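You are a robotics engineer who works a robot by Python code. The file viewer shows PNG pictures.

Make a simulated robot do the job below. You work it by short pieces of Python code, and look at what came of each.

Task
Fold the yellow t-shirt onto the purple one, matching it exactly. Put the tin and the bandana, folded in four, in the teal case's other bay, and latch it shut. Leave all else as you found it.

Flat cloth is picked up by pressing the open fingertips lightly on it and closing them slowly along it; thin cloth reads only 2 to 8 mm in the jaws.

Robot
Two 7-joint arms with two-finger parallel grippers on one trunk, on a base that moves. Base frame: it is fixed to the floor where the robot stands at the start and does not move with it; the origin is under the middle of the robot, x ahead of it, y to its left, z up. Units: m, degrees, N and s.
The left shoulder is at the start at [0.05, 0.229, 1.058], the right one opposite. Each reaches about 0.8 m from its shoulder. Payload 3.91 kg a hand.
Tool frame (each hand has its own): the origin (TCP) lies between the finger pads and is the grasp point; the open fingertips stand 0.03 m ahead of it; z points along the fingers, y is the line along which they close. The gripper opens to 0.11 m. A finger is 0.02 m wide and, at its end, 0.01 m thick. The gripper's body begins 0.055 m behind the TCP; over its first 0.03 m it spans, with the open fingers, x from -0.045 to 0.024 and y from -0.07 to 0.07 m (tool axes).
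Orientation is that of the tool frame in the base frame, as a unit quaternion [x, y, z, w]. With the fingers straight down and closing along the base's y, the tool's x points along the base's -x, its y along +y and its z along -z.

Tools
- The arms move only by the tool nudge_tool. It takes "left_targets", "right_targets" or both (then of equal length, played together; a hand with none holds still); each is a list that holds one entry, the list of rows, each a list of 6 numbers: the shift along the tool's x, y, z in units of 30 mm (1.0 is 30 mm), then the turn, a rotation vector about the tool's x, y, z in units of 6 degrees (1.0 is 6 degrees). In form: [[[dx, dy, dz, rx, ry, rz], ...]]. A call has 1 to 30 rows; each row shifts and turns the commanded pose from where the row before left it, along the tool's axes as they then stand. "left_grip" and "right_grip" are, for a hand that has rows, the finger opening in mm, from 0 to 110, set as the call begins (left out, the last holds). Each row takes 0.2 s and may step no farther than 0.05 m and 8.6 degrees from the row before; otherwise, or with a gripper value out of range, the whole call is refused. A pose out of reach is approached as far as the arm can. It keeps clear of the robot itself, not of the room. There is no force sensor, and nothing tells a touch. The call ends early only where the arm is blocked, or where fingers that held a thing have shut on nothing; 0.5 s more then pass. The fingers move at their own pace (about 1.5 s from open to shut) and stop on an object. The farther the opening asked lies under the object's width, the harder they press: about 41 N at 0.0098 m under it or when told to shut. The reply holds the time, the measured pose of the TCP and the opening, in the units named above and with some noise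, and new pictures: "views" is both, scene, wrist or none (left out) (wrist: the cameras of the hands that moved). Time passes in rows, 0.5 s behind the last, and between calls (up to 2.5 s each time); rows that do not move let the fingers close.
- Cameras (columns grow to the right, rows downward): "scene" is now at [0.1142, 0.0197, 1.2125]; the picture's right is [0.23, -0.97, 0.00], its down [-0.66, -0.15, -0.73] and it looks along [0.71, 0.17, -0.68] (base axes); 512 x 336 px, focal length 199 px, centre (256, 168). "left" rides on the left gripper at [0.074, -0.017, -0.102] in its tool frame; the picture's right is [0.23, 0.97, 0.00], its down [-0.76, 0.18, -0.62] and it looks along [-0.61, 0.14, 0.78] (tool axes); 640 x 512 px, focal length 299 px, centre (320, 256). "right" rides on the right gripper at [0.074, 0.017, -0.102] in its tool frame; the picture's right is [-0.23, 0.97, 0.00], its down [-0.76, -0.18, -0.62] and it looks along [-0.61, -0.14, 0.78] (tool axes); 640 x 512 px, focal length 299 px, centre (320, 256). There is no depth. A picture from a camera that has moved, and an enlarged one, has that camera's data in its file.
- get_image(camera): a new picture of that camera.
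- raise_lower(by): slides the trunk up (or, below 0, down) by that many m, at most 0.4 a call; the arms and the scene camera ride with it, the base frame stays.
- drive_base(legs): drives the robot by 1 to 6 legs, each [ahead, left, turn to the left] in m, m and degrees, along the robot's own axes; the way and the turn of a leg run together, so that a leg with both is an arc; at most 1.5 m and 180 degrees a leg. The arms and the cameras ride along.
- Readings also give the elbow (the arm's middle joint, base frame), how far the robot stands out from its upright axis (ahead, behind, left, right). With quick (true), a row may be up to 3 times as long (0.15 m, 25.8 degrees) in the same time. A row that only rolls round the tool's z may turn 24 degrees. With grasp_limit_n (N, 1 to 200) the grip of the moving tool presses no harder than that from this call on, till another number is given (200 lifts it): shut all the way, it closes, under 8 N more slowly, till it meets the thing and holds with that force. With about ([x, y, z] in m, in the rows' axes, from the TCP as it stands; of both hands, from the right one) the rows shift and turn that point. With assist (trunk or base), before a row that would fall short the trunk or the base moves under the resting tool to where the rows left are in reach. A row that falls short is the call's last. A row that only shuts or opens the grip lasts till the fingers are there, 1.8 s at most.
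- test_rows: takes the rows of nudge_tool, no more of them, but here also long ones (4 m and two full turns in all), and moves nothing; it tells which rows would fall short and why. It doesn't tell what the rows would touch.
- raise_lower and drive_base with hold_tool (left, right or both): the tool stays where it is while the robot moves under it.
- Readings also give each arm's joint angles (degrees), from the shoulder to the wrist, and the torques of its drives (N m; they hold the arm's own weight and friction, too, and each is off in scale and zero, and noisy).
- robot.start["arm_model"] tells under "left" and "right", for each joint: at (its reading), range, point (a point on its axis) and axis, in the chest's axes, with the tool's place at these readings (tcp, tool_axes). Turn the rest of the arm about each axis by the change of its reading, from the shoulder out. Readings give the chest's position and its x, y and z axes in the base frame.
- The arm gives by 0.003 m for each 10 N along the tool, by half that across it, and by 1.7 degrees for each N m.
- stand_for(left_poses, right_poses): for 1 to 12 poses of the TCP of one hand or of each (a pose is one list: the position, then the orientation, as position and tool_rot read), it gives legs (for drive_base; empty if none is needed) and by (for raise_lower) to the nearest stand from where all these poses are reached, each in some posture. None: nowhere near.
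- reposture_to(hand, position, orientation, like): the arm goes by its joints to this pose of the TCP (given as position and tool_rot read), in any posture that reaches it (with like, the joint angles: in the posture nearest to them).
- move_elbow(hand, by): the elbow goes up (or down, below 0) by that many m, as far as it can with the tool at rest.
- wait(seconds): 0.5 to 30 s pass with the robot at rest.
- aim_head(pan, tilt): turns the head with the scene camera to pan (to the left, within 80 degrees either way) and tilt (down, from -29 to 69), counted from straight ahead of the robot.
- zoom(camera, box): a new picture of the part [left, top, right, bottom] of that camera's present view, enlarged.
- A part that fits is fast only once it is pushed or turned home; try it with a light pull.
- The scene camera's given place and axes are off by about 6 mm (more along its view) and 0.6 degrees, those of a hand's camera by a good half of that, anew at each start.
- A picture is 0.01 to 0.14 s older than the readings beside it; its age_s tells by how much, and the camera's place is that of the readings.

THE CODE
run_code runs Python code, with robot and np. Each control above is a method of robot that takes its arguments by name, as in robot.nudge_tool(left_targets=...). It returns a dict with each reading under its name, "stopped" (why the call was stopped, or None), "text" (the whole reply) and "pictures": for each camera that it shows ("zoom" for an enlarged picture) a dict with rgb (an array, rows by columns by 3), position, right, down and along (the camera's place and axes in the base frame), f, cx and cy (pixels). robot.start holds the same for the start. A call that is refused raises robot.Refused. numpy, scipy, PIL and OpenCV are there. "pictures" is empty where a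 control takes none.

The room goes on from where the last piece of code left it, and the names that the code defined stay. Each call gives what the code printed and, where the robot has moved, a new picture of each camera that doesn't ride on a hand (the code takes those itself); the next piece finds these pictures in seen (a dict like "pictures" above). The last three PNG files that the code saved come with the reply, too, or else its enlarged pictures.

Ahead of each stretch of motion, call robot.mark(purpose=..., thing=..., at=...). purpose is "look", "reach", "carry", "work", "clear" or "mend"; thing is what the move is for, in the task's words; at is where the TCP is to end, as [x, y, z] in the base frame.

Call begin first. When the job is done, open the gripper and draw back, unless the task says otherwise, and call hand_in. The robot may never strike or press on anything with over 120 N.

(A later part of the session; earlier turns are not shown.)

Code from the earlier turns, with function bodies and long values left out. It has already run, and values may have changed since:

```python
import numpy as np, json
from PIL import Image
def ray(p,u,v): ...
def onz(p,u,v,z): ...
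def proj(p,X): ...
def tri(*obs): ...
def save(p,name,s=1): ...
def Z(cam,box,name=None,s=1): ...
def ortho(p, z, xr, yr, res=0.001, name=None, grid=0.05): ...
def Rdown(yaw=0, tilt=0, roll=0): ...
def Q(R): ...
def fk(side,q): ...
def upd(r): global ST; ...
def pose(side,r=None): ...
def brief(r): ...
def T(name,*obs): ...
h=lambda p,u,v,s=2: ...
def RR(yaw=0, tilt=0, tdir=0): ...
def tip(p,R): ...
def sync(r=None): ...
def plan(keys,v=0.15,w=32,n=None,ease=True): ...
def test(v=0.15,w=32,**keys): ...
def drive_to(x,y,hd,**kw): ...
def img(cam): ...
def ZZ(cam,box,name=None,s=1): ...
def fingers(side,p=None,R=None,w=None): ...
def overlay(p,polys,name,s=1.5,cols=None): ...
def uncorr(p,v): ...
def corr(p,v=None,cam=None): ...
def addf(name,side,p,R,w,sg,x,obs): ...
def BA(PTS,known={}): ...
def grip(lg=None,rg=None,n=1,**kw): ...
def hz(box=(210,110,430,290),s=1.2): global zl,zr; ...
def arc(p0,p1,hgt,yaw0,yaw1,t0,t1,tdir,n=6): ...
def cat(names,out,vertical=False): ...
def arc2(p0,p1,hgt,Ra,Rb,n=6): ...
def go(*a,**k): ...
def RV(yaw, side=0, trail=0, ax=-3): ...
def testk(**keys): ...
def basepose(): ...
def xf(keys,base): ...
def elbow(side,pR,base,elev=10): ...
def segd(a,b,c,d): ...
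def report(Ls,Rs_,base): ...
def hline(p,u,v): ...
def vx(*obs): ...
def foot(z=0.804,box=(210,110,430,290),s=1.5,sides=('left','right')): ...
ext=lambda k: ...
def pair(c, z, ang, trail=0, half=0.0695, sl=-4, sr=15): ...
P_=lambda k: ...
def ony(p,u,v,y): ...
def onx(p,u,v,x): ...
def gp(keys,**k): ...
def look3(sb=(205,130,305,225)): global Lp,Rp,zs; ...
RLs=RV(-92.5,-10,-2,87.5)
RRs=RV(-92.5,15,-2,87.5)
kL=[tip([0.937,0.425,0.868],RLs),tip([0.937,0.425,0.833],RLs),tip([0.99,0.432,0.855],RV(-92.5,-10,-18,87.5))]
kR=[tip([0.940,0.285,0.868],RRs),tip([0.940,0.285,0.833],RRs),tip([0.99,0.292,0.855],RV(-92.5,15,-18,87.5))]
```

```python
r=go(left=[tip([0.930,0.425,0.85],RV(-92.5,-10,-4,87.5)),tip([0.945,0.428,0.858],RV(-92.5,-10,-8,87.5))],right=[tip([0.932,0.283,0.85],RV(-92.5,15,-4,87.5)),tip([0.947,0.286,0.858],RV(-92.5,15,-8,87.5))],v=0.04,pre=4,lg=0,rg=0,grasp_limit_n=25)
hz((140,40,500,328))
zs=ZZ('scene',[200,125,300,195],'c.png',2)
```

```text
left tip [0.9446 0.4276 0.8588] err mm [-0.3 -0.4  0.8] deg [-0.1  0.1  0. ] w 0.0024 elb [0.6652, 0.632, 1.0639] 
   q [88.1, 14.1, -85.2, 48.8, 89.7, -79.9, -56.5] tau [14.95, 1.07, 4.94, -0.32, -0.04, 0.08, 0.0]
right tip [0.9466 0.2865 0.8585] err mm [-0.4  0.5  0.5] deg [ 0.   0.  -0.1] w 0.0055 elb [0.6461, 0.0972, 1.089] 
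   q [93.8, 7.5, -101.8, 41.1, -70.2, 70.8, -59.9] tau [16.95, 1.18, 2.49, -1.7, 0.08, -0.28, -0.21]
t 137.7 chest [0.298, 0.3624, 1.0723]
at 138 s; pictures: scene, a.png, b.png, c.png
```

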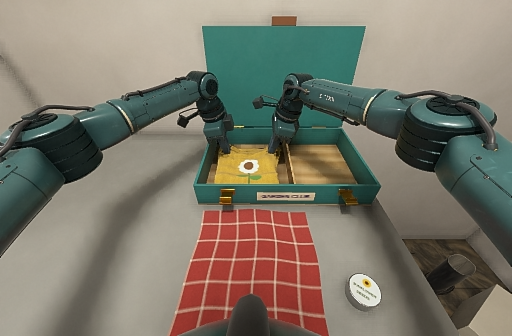

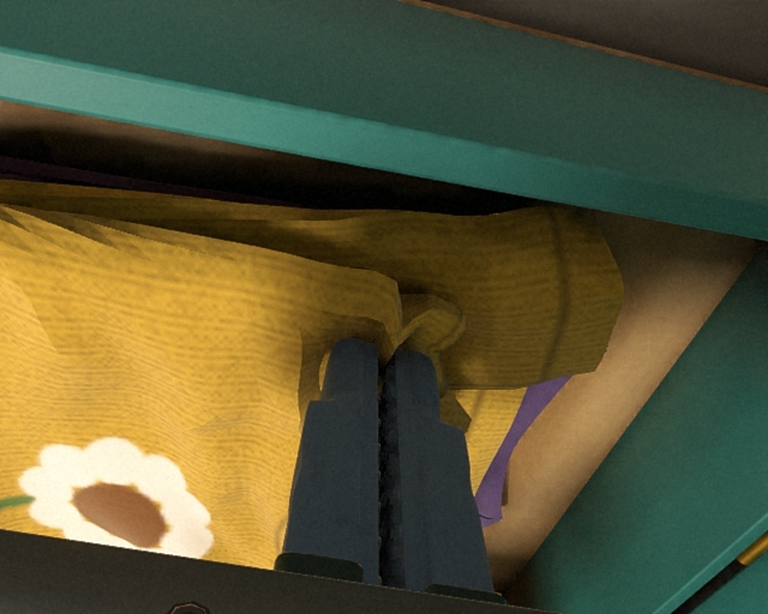

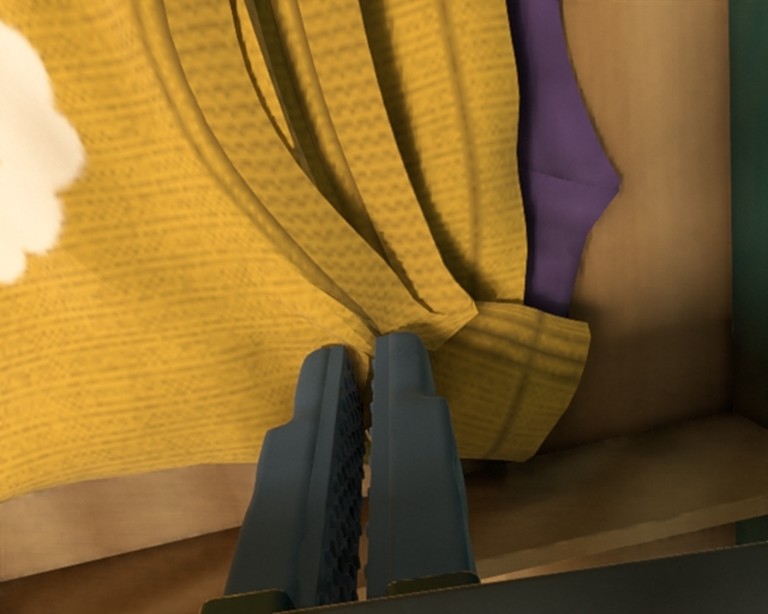

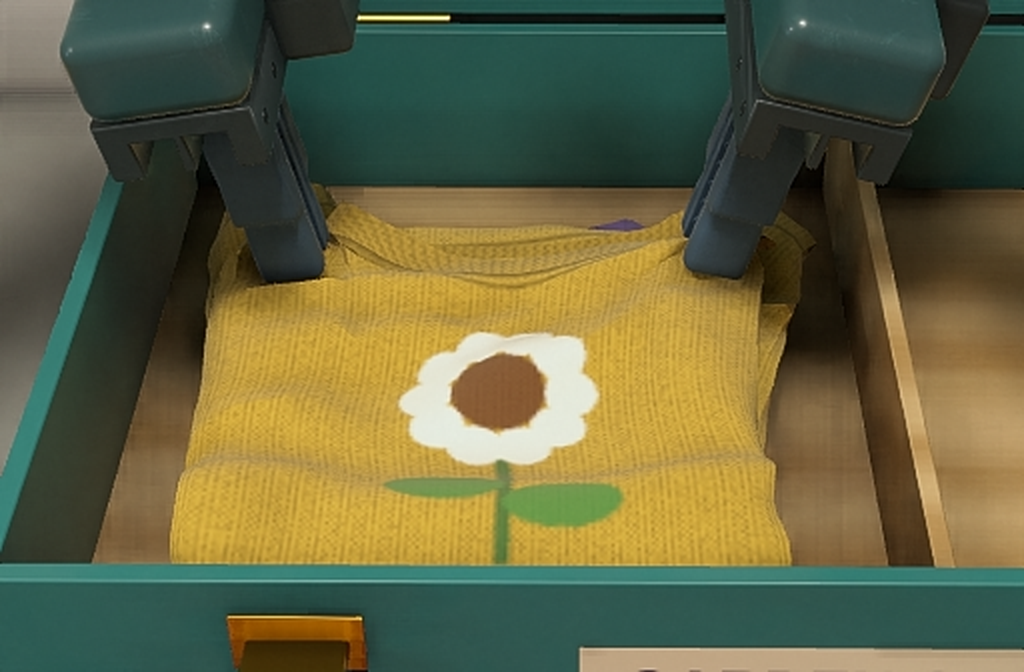

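```python
kL=[tip([0.969,0.432,0.853],RV(-92.5,-10,-10,87.5))];kR=[tip([0.969,0.290,0.853],RV(-92.5,15,-10,87.5))]
testk(left=kL,right=kR)
r=go(left=kL,right=kR,v=0.04)
Lp=img('left');Rp=img('right');zs=ZZ('scene',[200,125,300,195],'c.png',2)
Image.fromarray(np.hstack([Lp['rgb'],Rp['rgb']])).save('a.png')
ortho(Lp,0.85,(0.76,1.1),(0.2,0.52),0.0005,'t1.png',0.02);ortho(Rp,0.85,(0.76,1.1),(0.2,0.52),0.0005,'t2.png',0.02);cat(['t1.png','t2.png'],'b.png')
```

```text
every row is in reach
left tip [0.9679 0.4318 0.853 ] err mm [-1.2 -0.3  0. ] deg [ 0.3 -0.2 -0.1] w 0.0024 elb [0.6669, 0.6139, 1.061] 
   q [87.6, 10.7, -84.8, 40.6, 88.5, -77.8, -61.7] tau [15.56, 0.96, 4.24, -0.01, -0.1, 0.12, 0.06]
right tip [0.9688 0.2901 0.8534] err mm [-0.   0.   0.4] deg [ 0.2  0.3 -0.1] w 0.0055 elb [0.6479, 0.13, 1.0781] 
   q [91.7, 1.4, -100.8, 28.3, -69.9, 71.2, -66.5] tau [17.02, 0.91, 1.74, -1.63, 0.16, -0.23, -0.24]
t 139.0 chest [0.298, 0.3624, 1.0723]
at 139 s; pictures: scene, c.png, a.png, b.png
```

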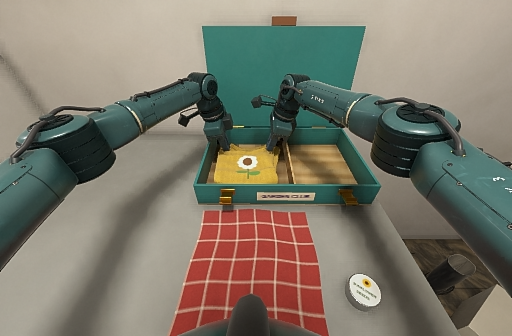

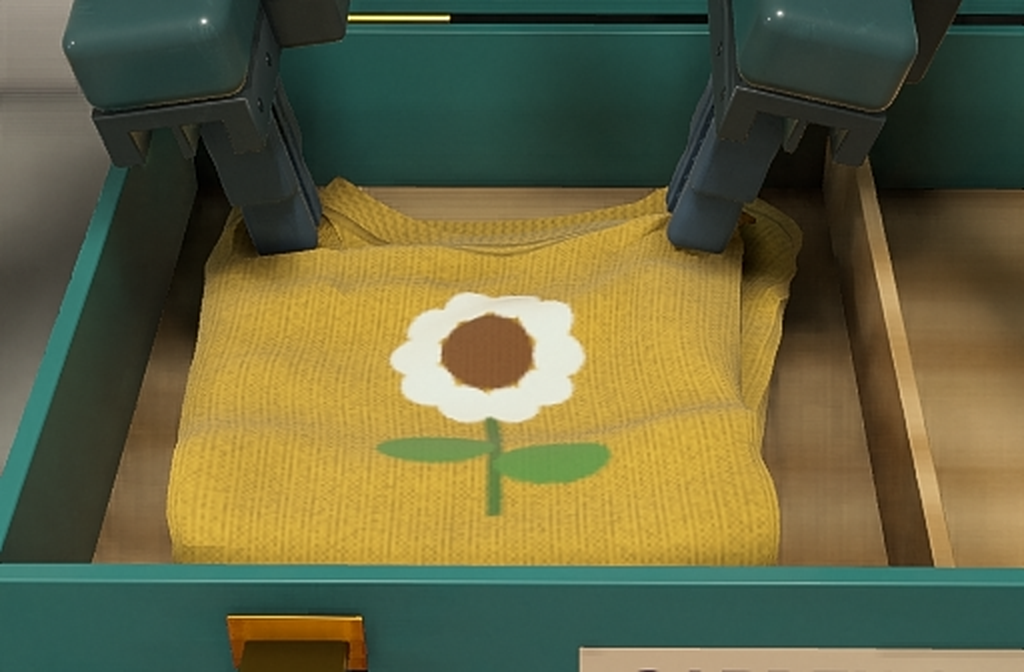

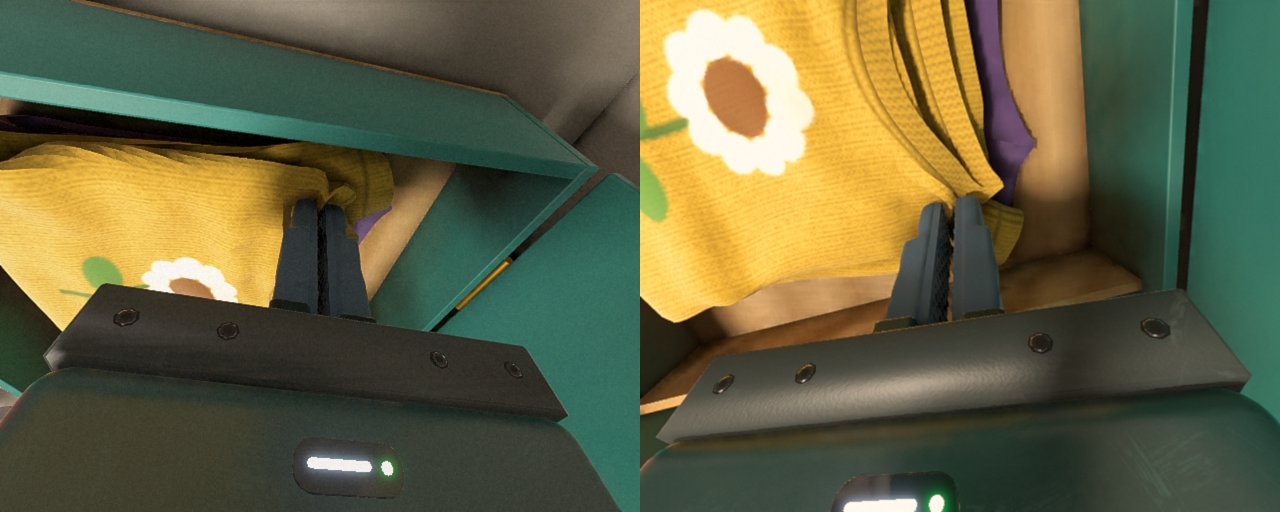

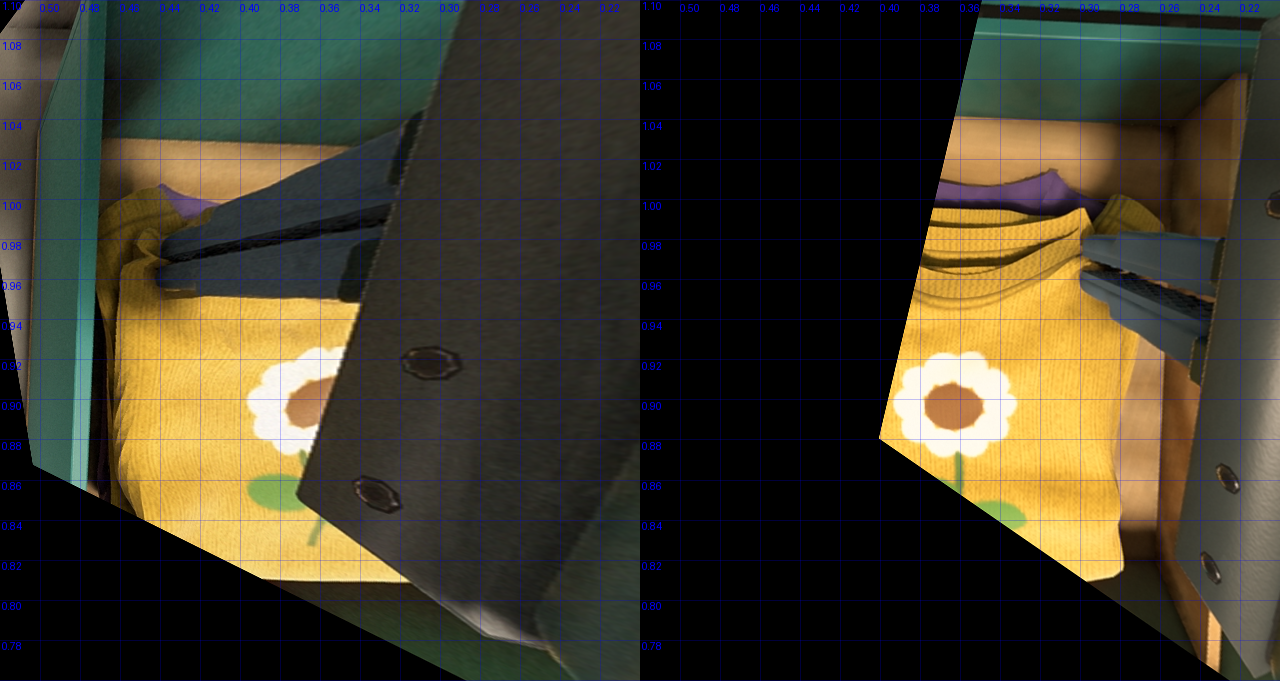

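```python
Ra=RV(-92.5,-10,-13,87.5);Rb_=RV(-92.5,15,-14,87.5)
r=go(left=[tip([0.969,0.432,0.845],RV(-92.5,-10,-11,87.5))],right=[tip([0.969,0.290,0.845],RV(-92.5,15,-11,87.5))],n=1,quiet=True)
robot.mark(purpose='clear',thing='yellow t-shirt',at=[0.92,0.45,0.97])
kL=[tip([0.984,0.432,0.846],Ra),tip([0.994,0.432,0.85],RV(-92.5,-10,-17,87.5)),tip([0.99,0.435,0.885],RV(-92.5,-10,-20,87.5)),tip([0.92,0.46,0.95],RV(-92.5,-4,-15,87.5))]
kR=[tip([0.984,0.290,0.846],Rb_),tip([0.994,0.290,0.85],RV(-92.5,15,-18,87.5)),tip([0.99,0.285,0.885],RV(-92.5,15,-21,87.5)),tip([0.90,0.27,0.96],RV(-92.5,8,-12,87.5))]
testk(left=kL,right=kR)
r=go(left=kL,right=kR,lg=36,rg=36,v=0.07,ease=False)
Lp=img('left');Rp=img('right');zs=ZZ('scene',[200,125,300,195],'c.png',2)
Image.fromarray(np.hstack([Lp['rgb'],Rp['rgb']])).save('a.png')
ortho(Lp,0.845,(0.76,1.1),(0.2,0.52),0.0005,'t1.png',0.02);ortho(Rp,0.845,(0.76,1.1),(0.2,0.52),0.0005,'t2.png',0.02);cat(['t1.png','t2.png'],'b.png')
```

```text
every row is in reach
left tip [0.9187 0.4598 0.951 ] err mm [-1.5 -0.2  1. ] deg [ 0.2 -0.3 -0. ] w 0.0363 elb [0.65, 0.6851, 1.1129] 
   q [97.9, 24.1, -85.9, 69.3, 86.1, -85.9, -45.1] tau [13.46, -0.24, 6.17, -1.05, -0.09, 0.16, -0.01]
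right tip [0.8997 0.2703 0.9602] err mm [-0.2  0.3  0.2] deg [-0.1  0.1  0.1] w 0.0354 elb [0.622, 0.0509, 1.1689] 
   q [109.7, 16.3, -105.6, 64.5, -71.7, 75.6, -45.0] tau [15.01, 0.44, 4.13, -2.44, 0.14, -0.19, -0.26]
t 142.9 chest [0.2981, 0.3624, 1.0718]
at 143 s; pictures: scene, c.png, a.png, b.png
```

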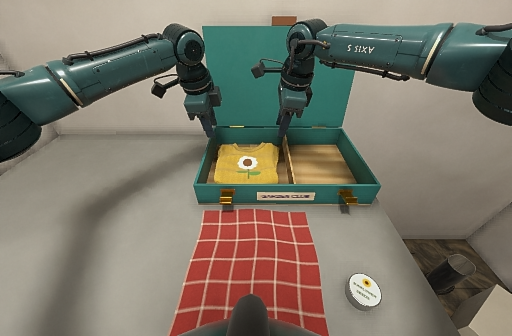

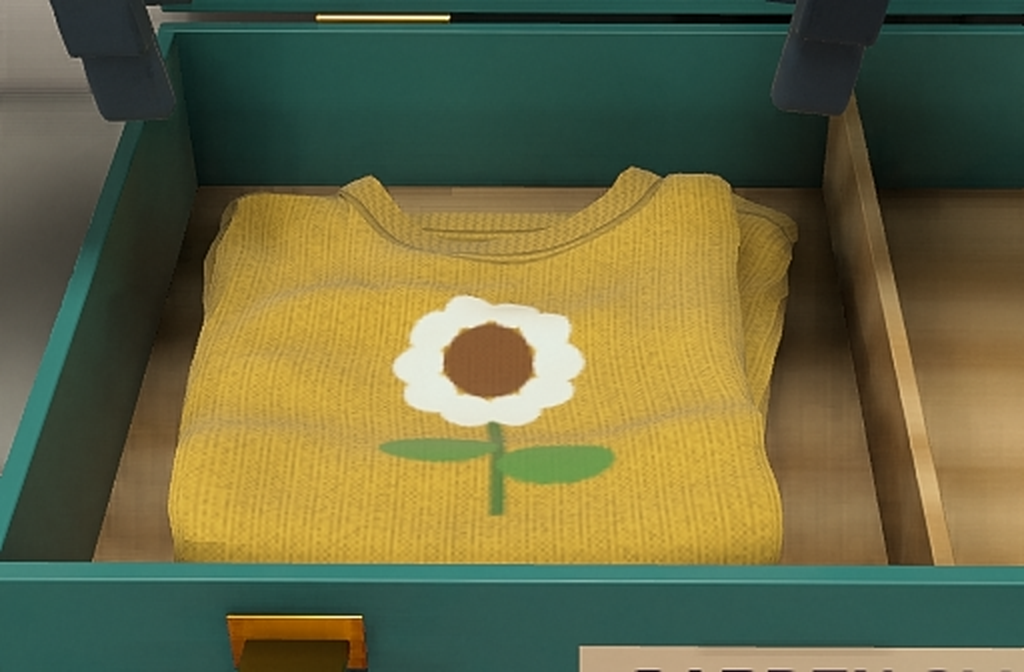

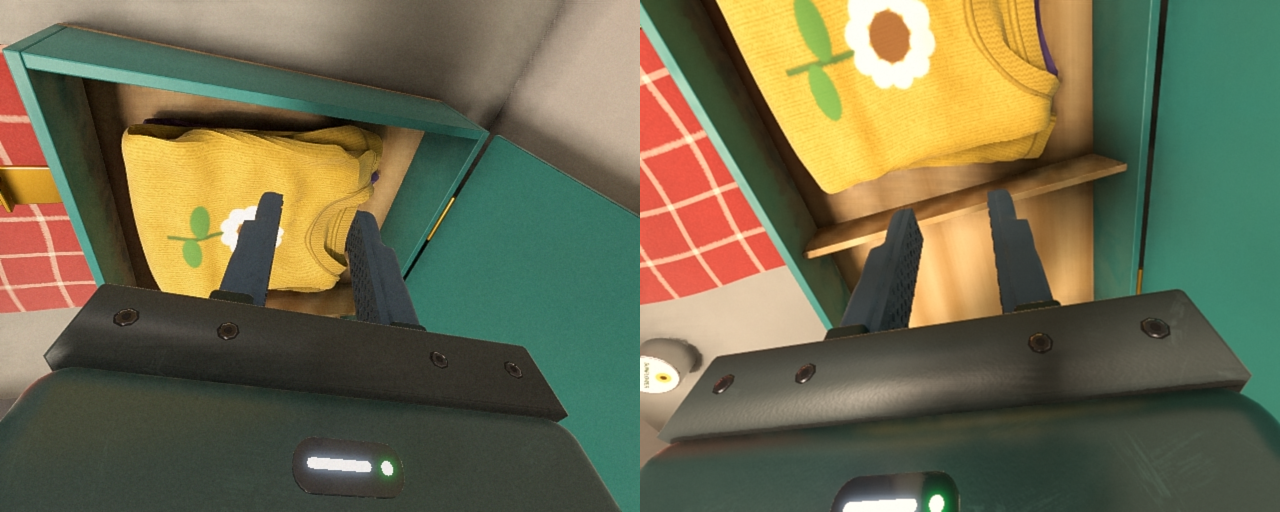

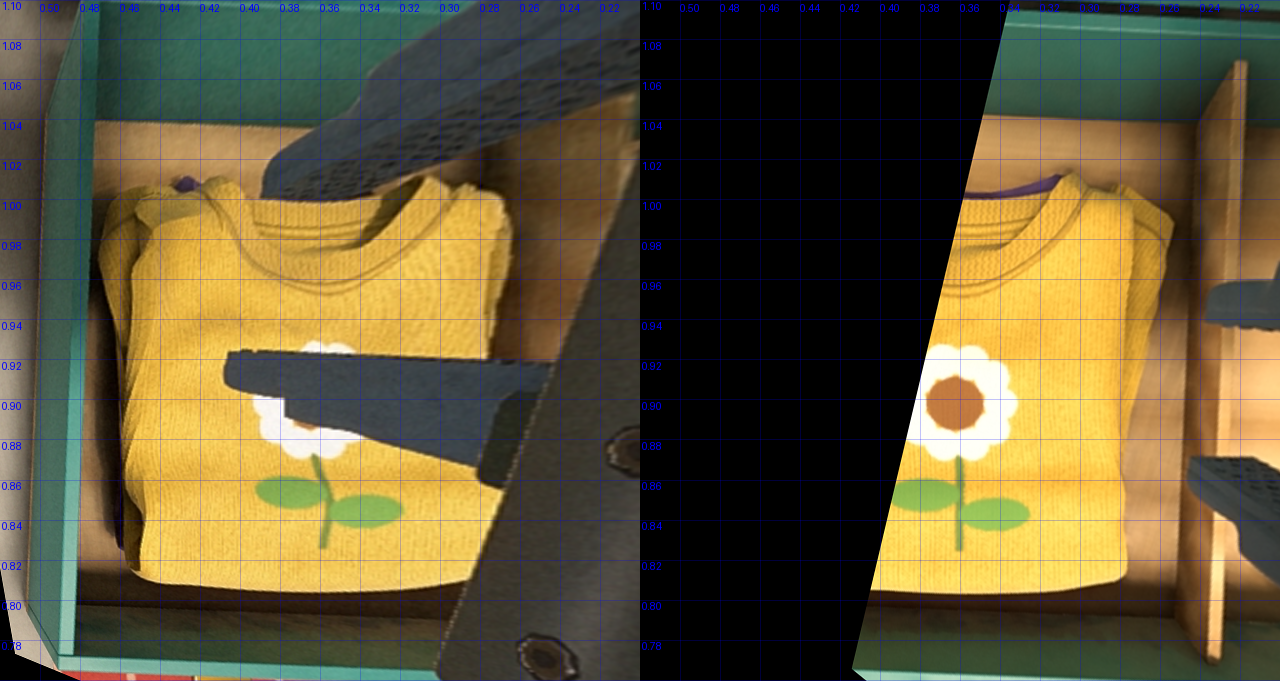

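```python
zl=ZZ('left',[100,80,420,336],'b.png',1.7)
zr=ZZ('right',[260,20,500,212],'a.png',1.7)
zs=ZZ('scene',[208,135,288,190],'c.png',2)
```

```text
at 143 s; pictures: b.png, a.png, c.png
```

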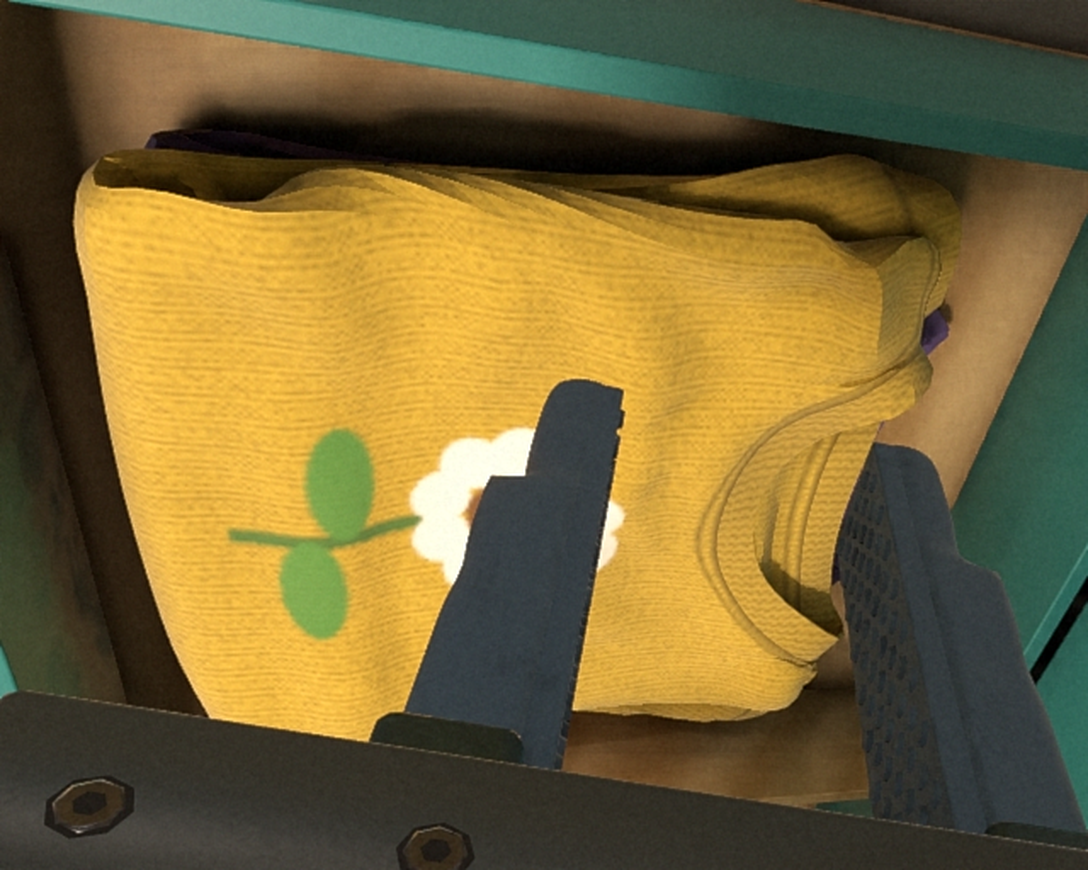

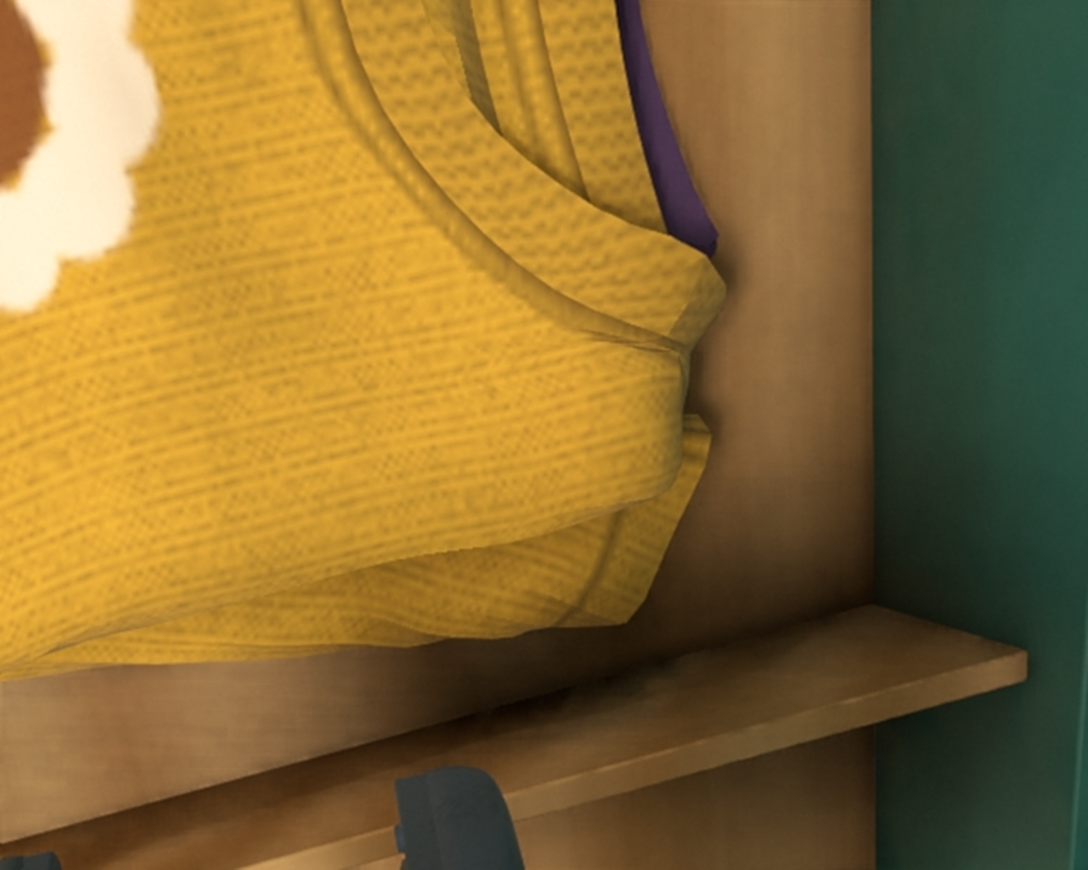

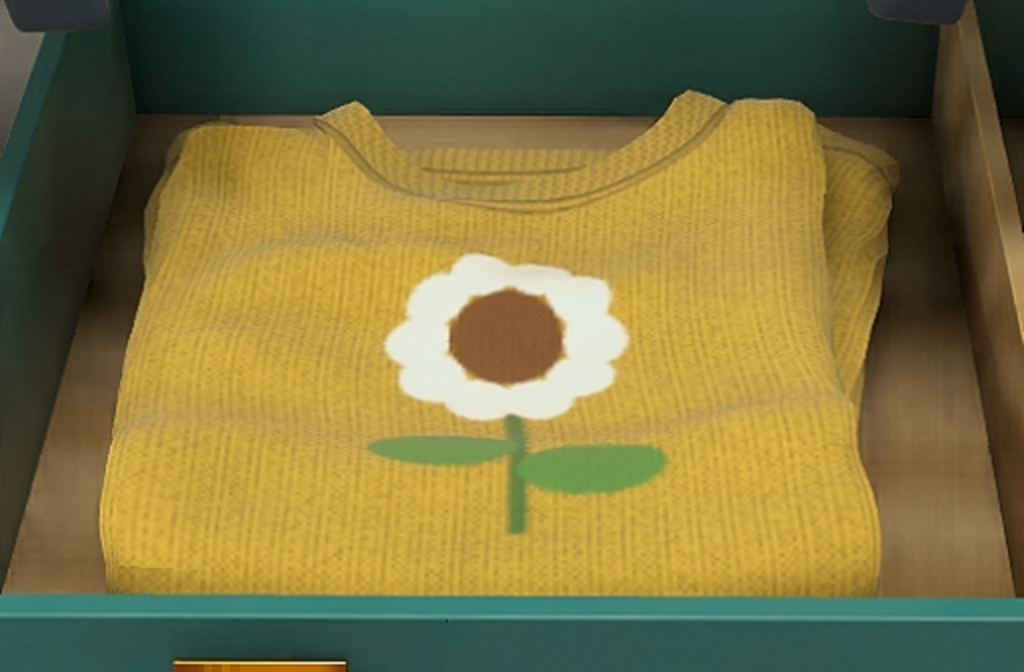

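```python
T('hem R corner',h(zr,627,623,1.7),h(zs,900,178))
T('hem R stitch',h(zr,560,625,1.7),h(zs,891,192))
T('hem R inner',h(zr,705,418,1.7),h(zs,820,125))
T('collar R',h(zr,712,262,1.7),h(zs,688,91),h(zl,838,637,1.7))
T('neck seam R',h(zr,680,350,1.7),h(zs,727,103),h(zl,812,664,1.7))
T('shoulder R',h(zr,660,492,1.7),h(zs,812,110))
T('collar L',h(zl,915,405,1.7),h(zs,357,102))
T('shoulder L',h(zl,925,240,1.7),h(zs,190,127))
T('hem L',h(zl,850,155,1.7),h(zs,144,215))
T('stem end',h(zl,229,535,1.7),h(zs,516,532),(Rp,147,72))
T('flower',(Rp,248,37),h(zs,507,337))
T('divider top back',h(zr,1026,662,1.7),h(ZZ('scene',[270,120,300,150]),512,200)) if False else None
print('div floor',onz(zr,872/1.7,603/1.7,0.806),onz(zr,0,845/1.7,0.806))
print('front L',onz(zl,100/1.7,157/1.7,0.835),'purple FL',onz(zl,155/1.7,133/1.7,0.815),'front R',onz(Rp,190,192,0.842))
```

```text
hem R corner [0.9958 0.2493 0.8258] [0.0013 0.0013]
hem R stitch [0.98   0.2546 0.8319] [0.0012 0.0012]
hem R inner [1.014  0.2772 0.8317] [0.0049 0.0049]
collar R [1.0105 0.3098 0.8473] [0.0016 0.0017 0.0003]
neck seam R [1.0027 0.2987 0.8487] [0.0019 0.0024 0.0006]
shoulder R [0.9963 0.2763 0.8492] [0.001 0.001]
collar L [1.0075 0.4059 0.8479] [0.0005 0.0005]
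shoulder L [0.9954 0.4528 0.8476] [0.0006 0.0006]
hem L [0.9771 0.4656 0.8309] [0.0004 0.0004]
stem end [0.8261 0.3618 0.8477] [0.0004 0.001  0.0007]
flower [0.8973 0.3636 0.8478] [0.0007 0.0007]
div floor [1.0595873  0.22948469 0.806     ] [0.85798226 0.23809148 0.806     ]
front L [0.81407153 0.45159525 0.835     ] purple FL [0.82098308 0.44949969 0.815     ] front R [0.81357731 0.278209   0.842     ]
at 143 s; pictures: none, as the robot has not moved
```

```python
robot.mark(purpose='work',thing='square up the hem corners of the yellow t-shirt',at=[0.968,0.484,0.845])
Rq=RR(-2.5,18,-2.5)
hL=[tip([0.977,0.5105,0.885],Rq)];hR=[tip([0.978,0.207,0.885],Rq)]
testk(left=hL+[tip([0.977,0.5105,0.817],Rq),tip([0.976,0.487,0.817],Rq)],right=hR+[tip([0.978,0.207,0.817],Rq),tip([0.979,0.234,0.817],Rq)])
r=go(left=hL,right=hR,lg=60,rg=60,v=0.12,w=40)
def foot2(zs_=(0.873,0.817),box=(170,80,470,320),s=1.5,sides=('left','right')):
    for sd,n in zip(sides,('a.png','b.png')):
        zz=ZZ(sd,box);F=fingers(sd);G=[]
        for z in zs_:
            dz=z-np.mean([X[2] for f in F for X in f]); G+=[[X+[0,0,dz] for X in f] for f in F]
        overlay(zz,G,n,s,['red','red','blue','blue']); globals()['z'+sd[0]]=zz
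foot2()
```

```text
every row is in reach
left tip [0.9758 0.5101 0.8853] err mm [-1.2 -0.3  0.3] deg [-0.2 -0.1  0.1] w 0.0605 elb [0.656, 0.6769, 1.079] 
   q [91.2, 22.5, -87.7, 56.8, 79.3, -77.9, 35.1] tau [14.96, 0.86, 5.96, -0.08, -0.07, 0.21, -0.02]
right tip [0.9779 0.2068 0.8854] err mm [ 0.1 -0.4  0.5] deg [0.3 0.3 0.2] w 0.0594 elb [0.641, 0.077, 1.1131] 
   q [98.5, 11.2, -106.5, 45.2, -83.3, 70.6, -146.0] tau [16.86, 0.42, 2.58, -1.28, -0.09, -0.27, -0.15]
t 146.0 chest [0.298, 0.3624, 1.0727]
at 146 s; pictures: scene, a.png, b.png
```

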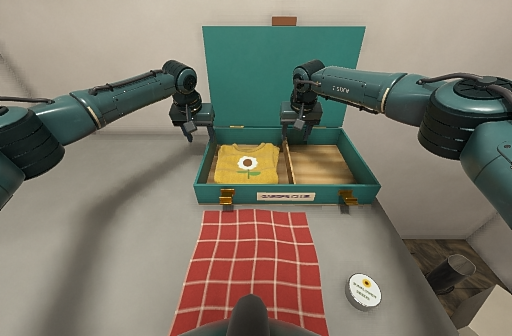

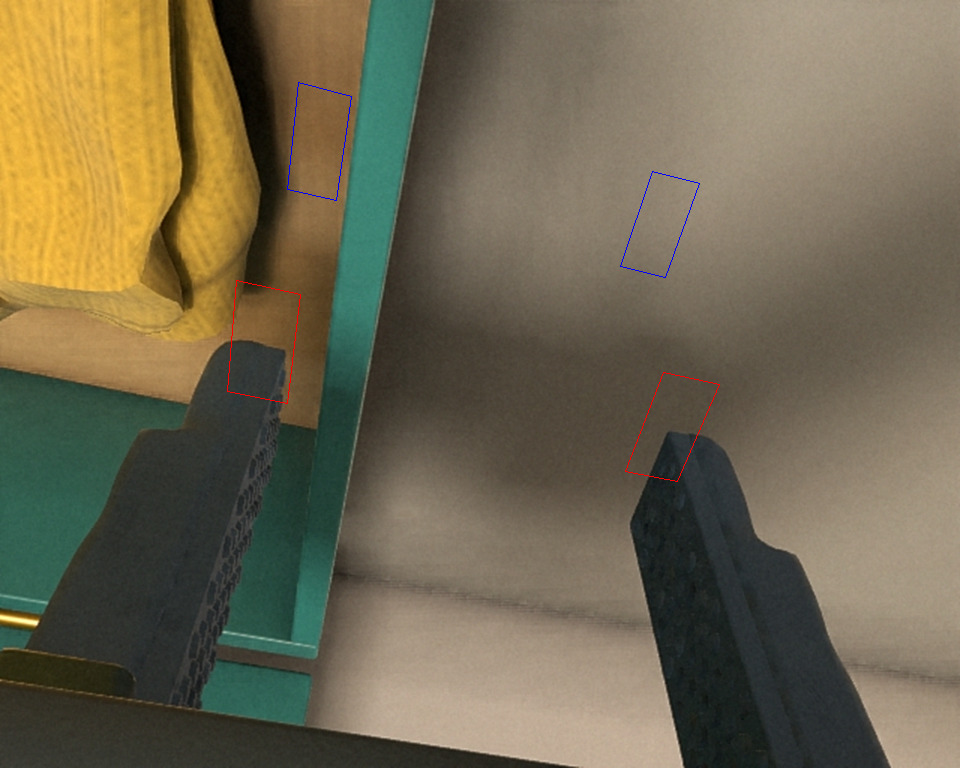

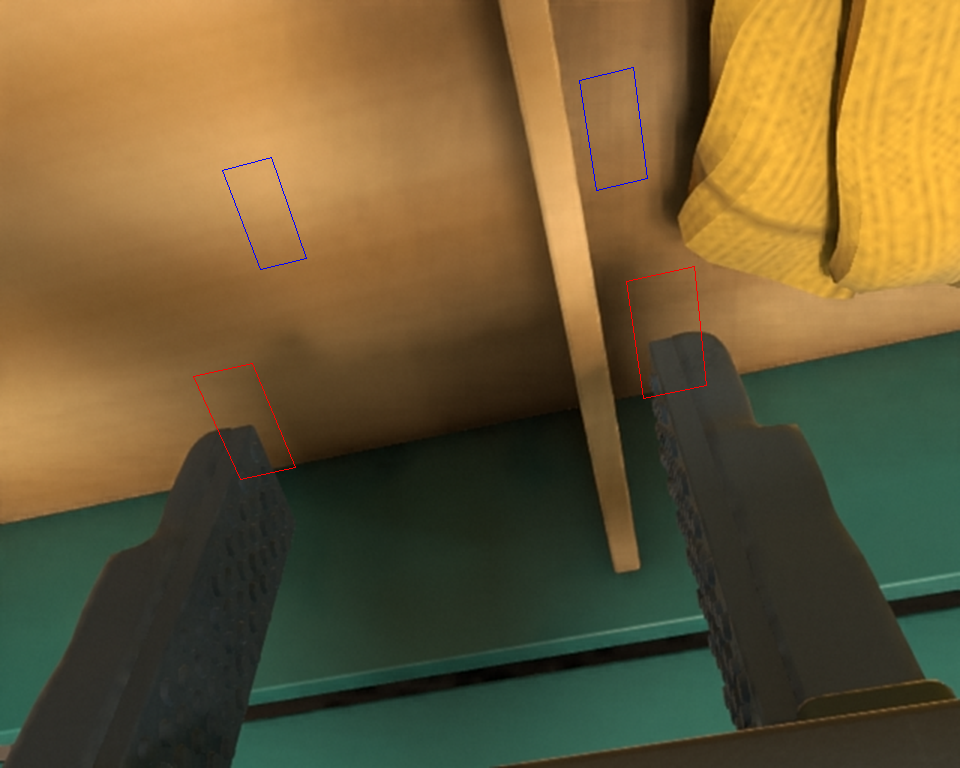

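```python
r=go(left=[tip([0.979,0.510,0.818],Rq),tip([0.978,0.485,0.819],Rq)],right=[tip([0.984,0.207,0.818],Rq),tip([0.985,0.237,0.819],Rq)],v=0.05)
hz((170,80,470,320))
zs=ZZ('scene',[190,110,310,190],'c.png',2)
```

```text
left tip [0.9773 0.4939 0.8192] err mm [-0.6  8.4  0.2] deg [0.9 0.  0.7] w 0.0587 elb [0.6591, 0.658, 1.046] 
   q [84.7, 19.0, -88.4, 53.8, 74.6, -72.9, 37.3] tau [14.71, -8.64, 7.61, 3.76, 1.87, 2.56, 0.05]
right tip [0.9853 0.2264 0.8195] err mm [  0.4 -10.    0.5] deg [-0.9  0.2 -0.7] w 0.0576 elb [0.6481, 0.1099, 1.0731] 
   q [91.2, 4.9, -107.8, 37.1, -85.9, 65.9, -145.5] tau [16.91, -9.76, 5.49, 2.82, 2.21, -1.75, -0.26]
t 148.4 chest [0.2977, 0.3624, 1.0727]
at 148 s; pictures: scene, a.png, b.png, c.png
```

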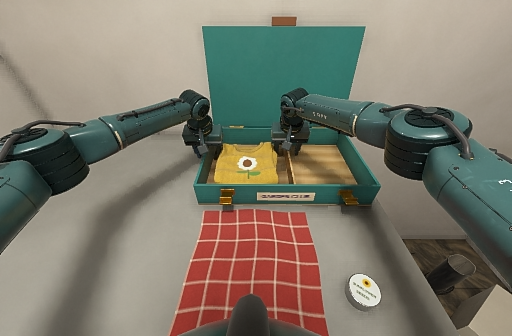

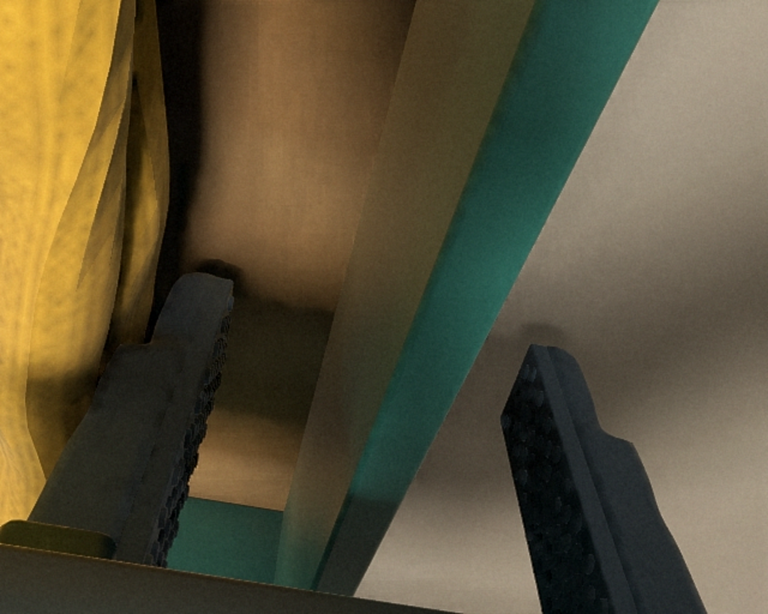

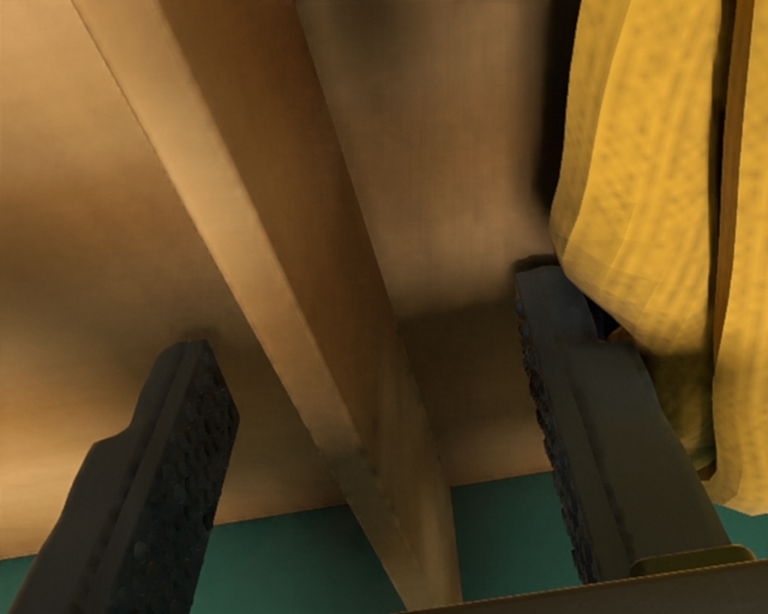

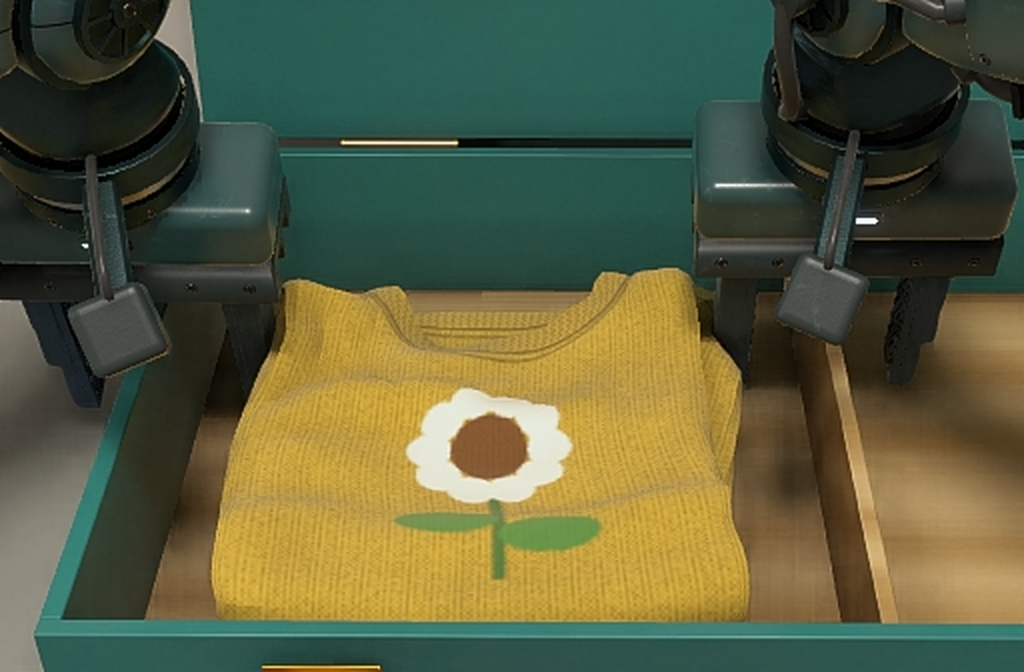

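```python
robot.mark(purpose='clear',thing='yellow t-shirt',at=[0.90,0.50,0.96])
r=go(left=[tip([0.978,0.503,0.821],Rq),tip([0.975,0.506,0.89],Rq),tip([0.90,0.50,0.94],RR(-2.5,8,-2.5))],right=[tip([0.985,0.217,0.821],Rq),tip([0.982,0.213,0.89],Rq),tip([0.90,0.213,0.94],RR(-2.5,8,-2.5))],v=0.09)
Lp=img('left');Rp=img('right');zs=ZZ('scene',[200,125,300,195],'c.png',2)
Image.fromarray(np.hstack([Lp['rgb'],Rp['rgb']])).save('a.png')
ortho(Lp,0.835,(0.76,1.1),(0.2,0.52),0.0005,'t1.png',0.02);ortho(Rp,0.835,(0.76,1.1),(0.0,0.42),0.0005,'t2.png',0.02);cat(['t1.png','t2.png'],'b.png')
```

```text
left tip [0.8981 0.5001 0.9402] err mm [-2.   0.1  0.2] deg [ 0.1 -0.3 -0.1] w 0.0605 elb [0.6458, 0.699, 1.1091] 
   q [97.1, 26.9, -85.7, 69.8, 87.6, -93.1, 42.6] tau [13.71, -0.12, 6.45, -0.83, 0.01, 0.0, -0.05]
right tip [0.8993 0.2129 0.9409] err mm [-0.7 -0.1  0.9] deg [-0.  -0.  -0.1] w 0.0594 elb [0.6239, 0.04, 1.154] 
   q [106.6, 18.3, -104.4, 61.8, -77.2, 83.8, -138.1] tau [15.07, -0.08, 3.85, -2.16, 0.1, -0.03, -0.25]
t 151.1 chest [0.298, 0.3624, 1.0726]
at 151 s; pictures: scene, c.png, a.png, b.png
```

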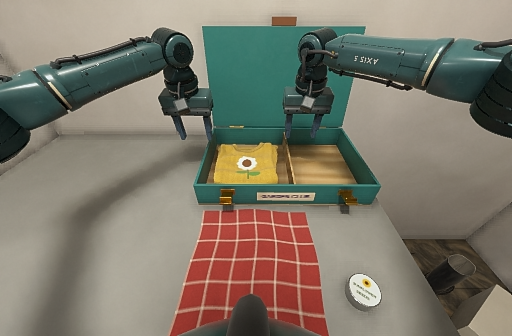

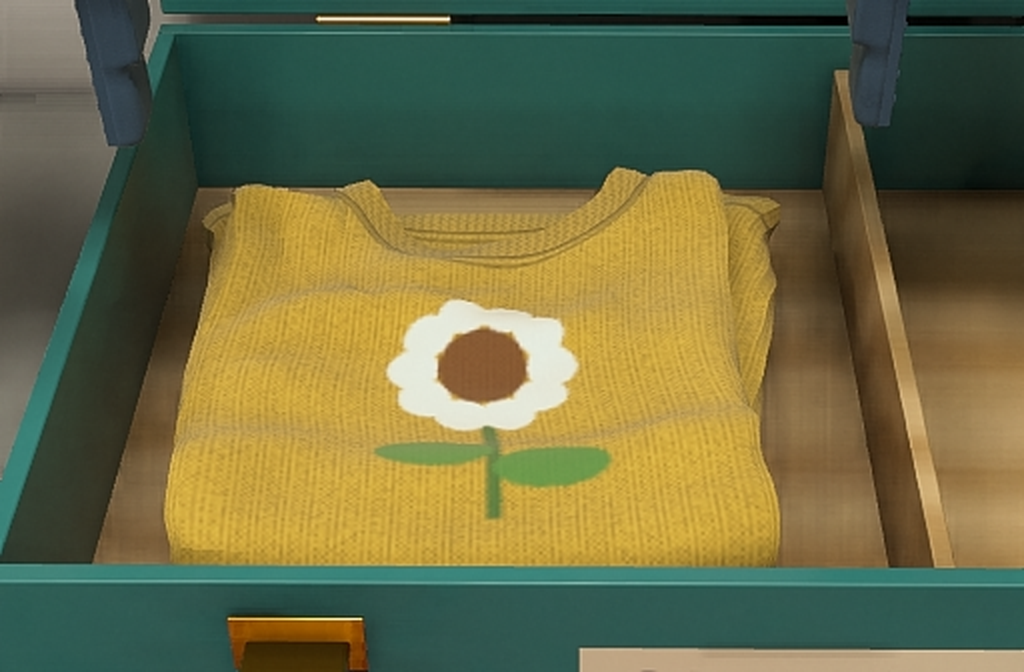

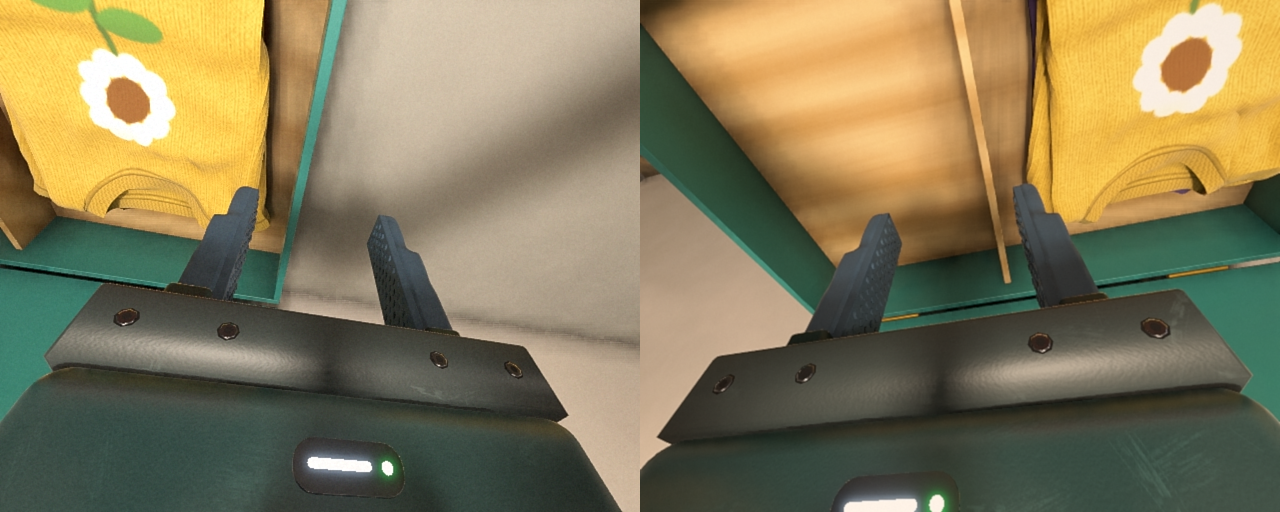

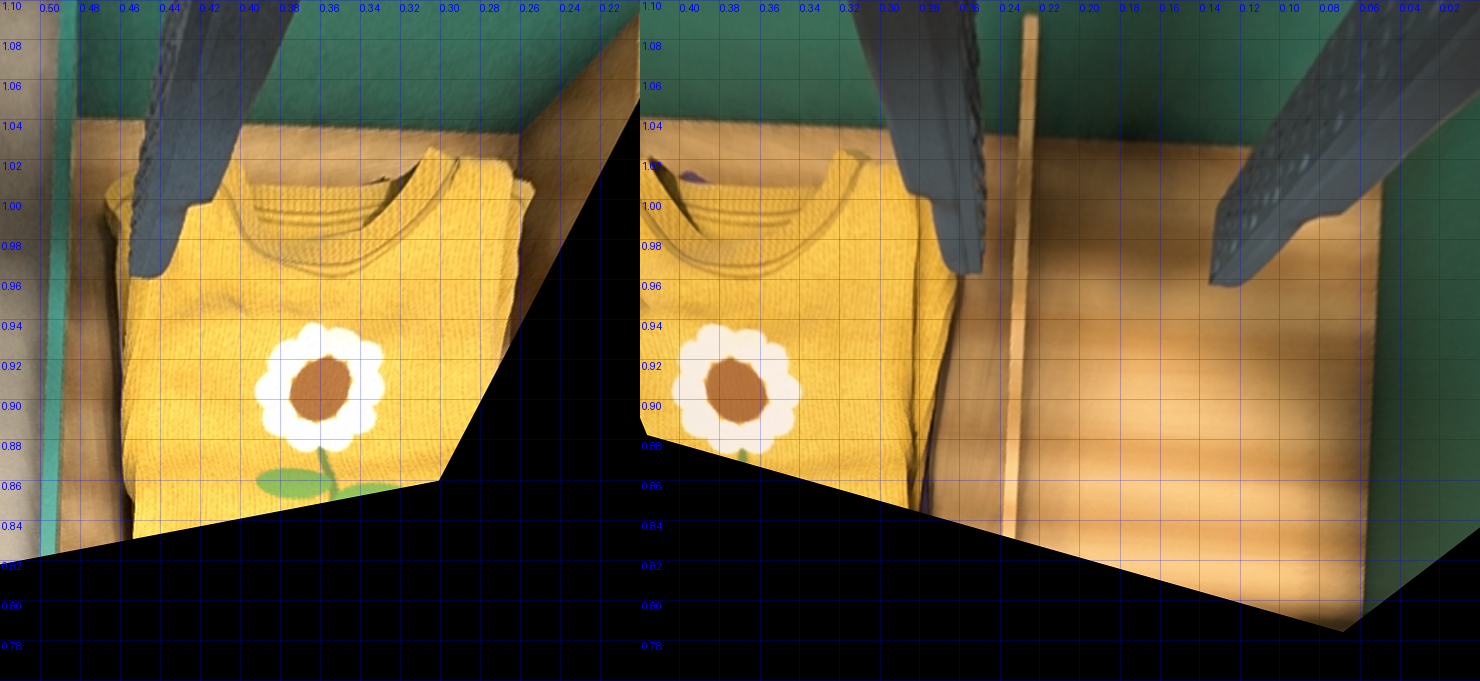

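```python
St=ZZ('scene',[335,262,395,320],'a.png',1.5)
ortho(St,0.827,(0.48,0.62),(0.09,0.22),0.0002,'b.png',0.01)
Sb=ZZ('scene',[150,190,350,336]);ortho(Sb,0.801,(0.45,0.80),(0.17,0.55),0.0005,'c.png',0.02)
```

```text
at 151 s; pictures: a.png, b.png, c.png
```

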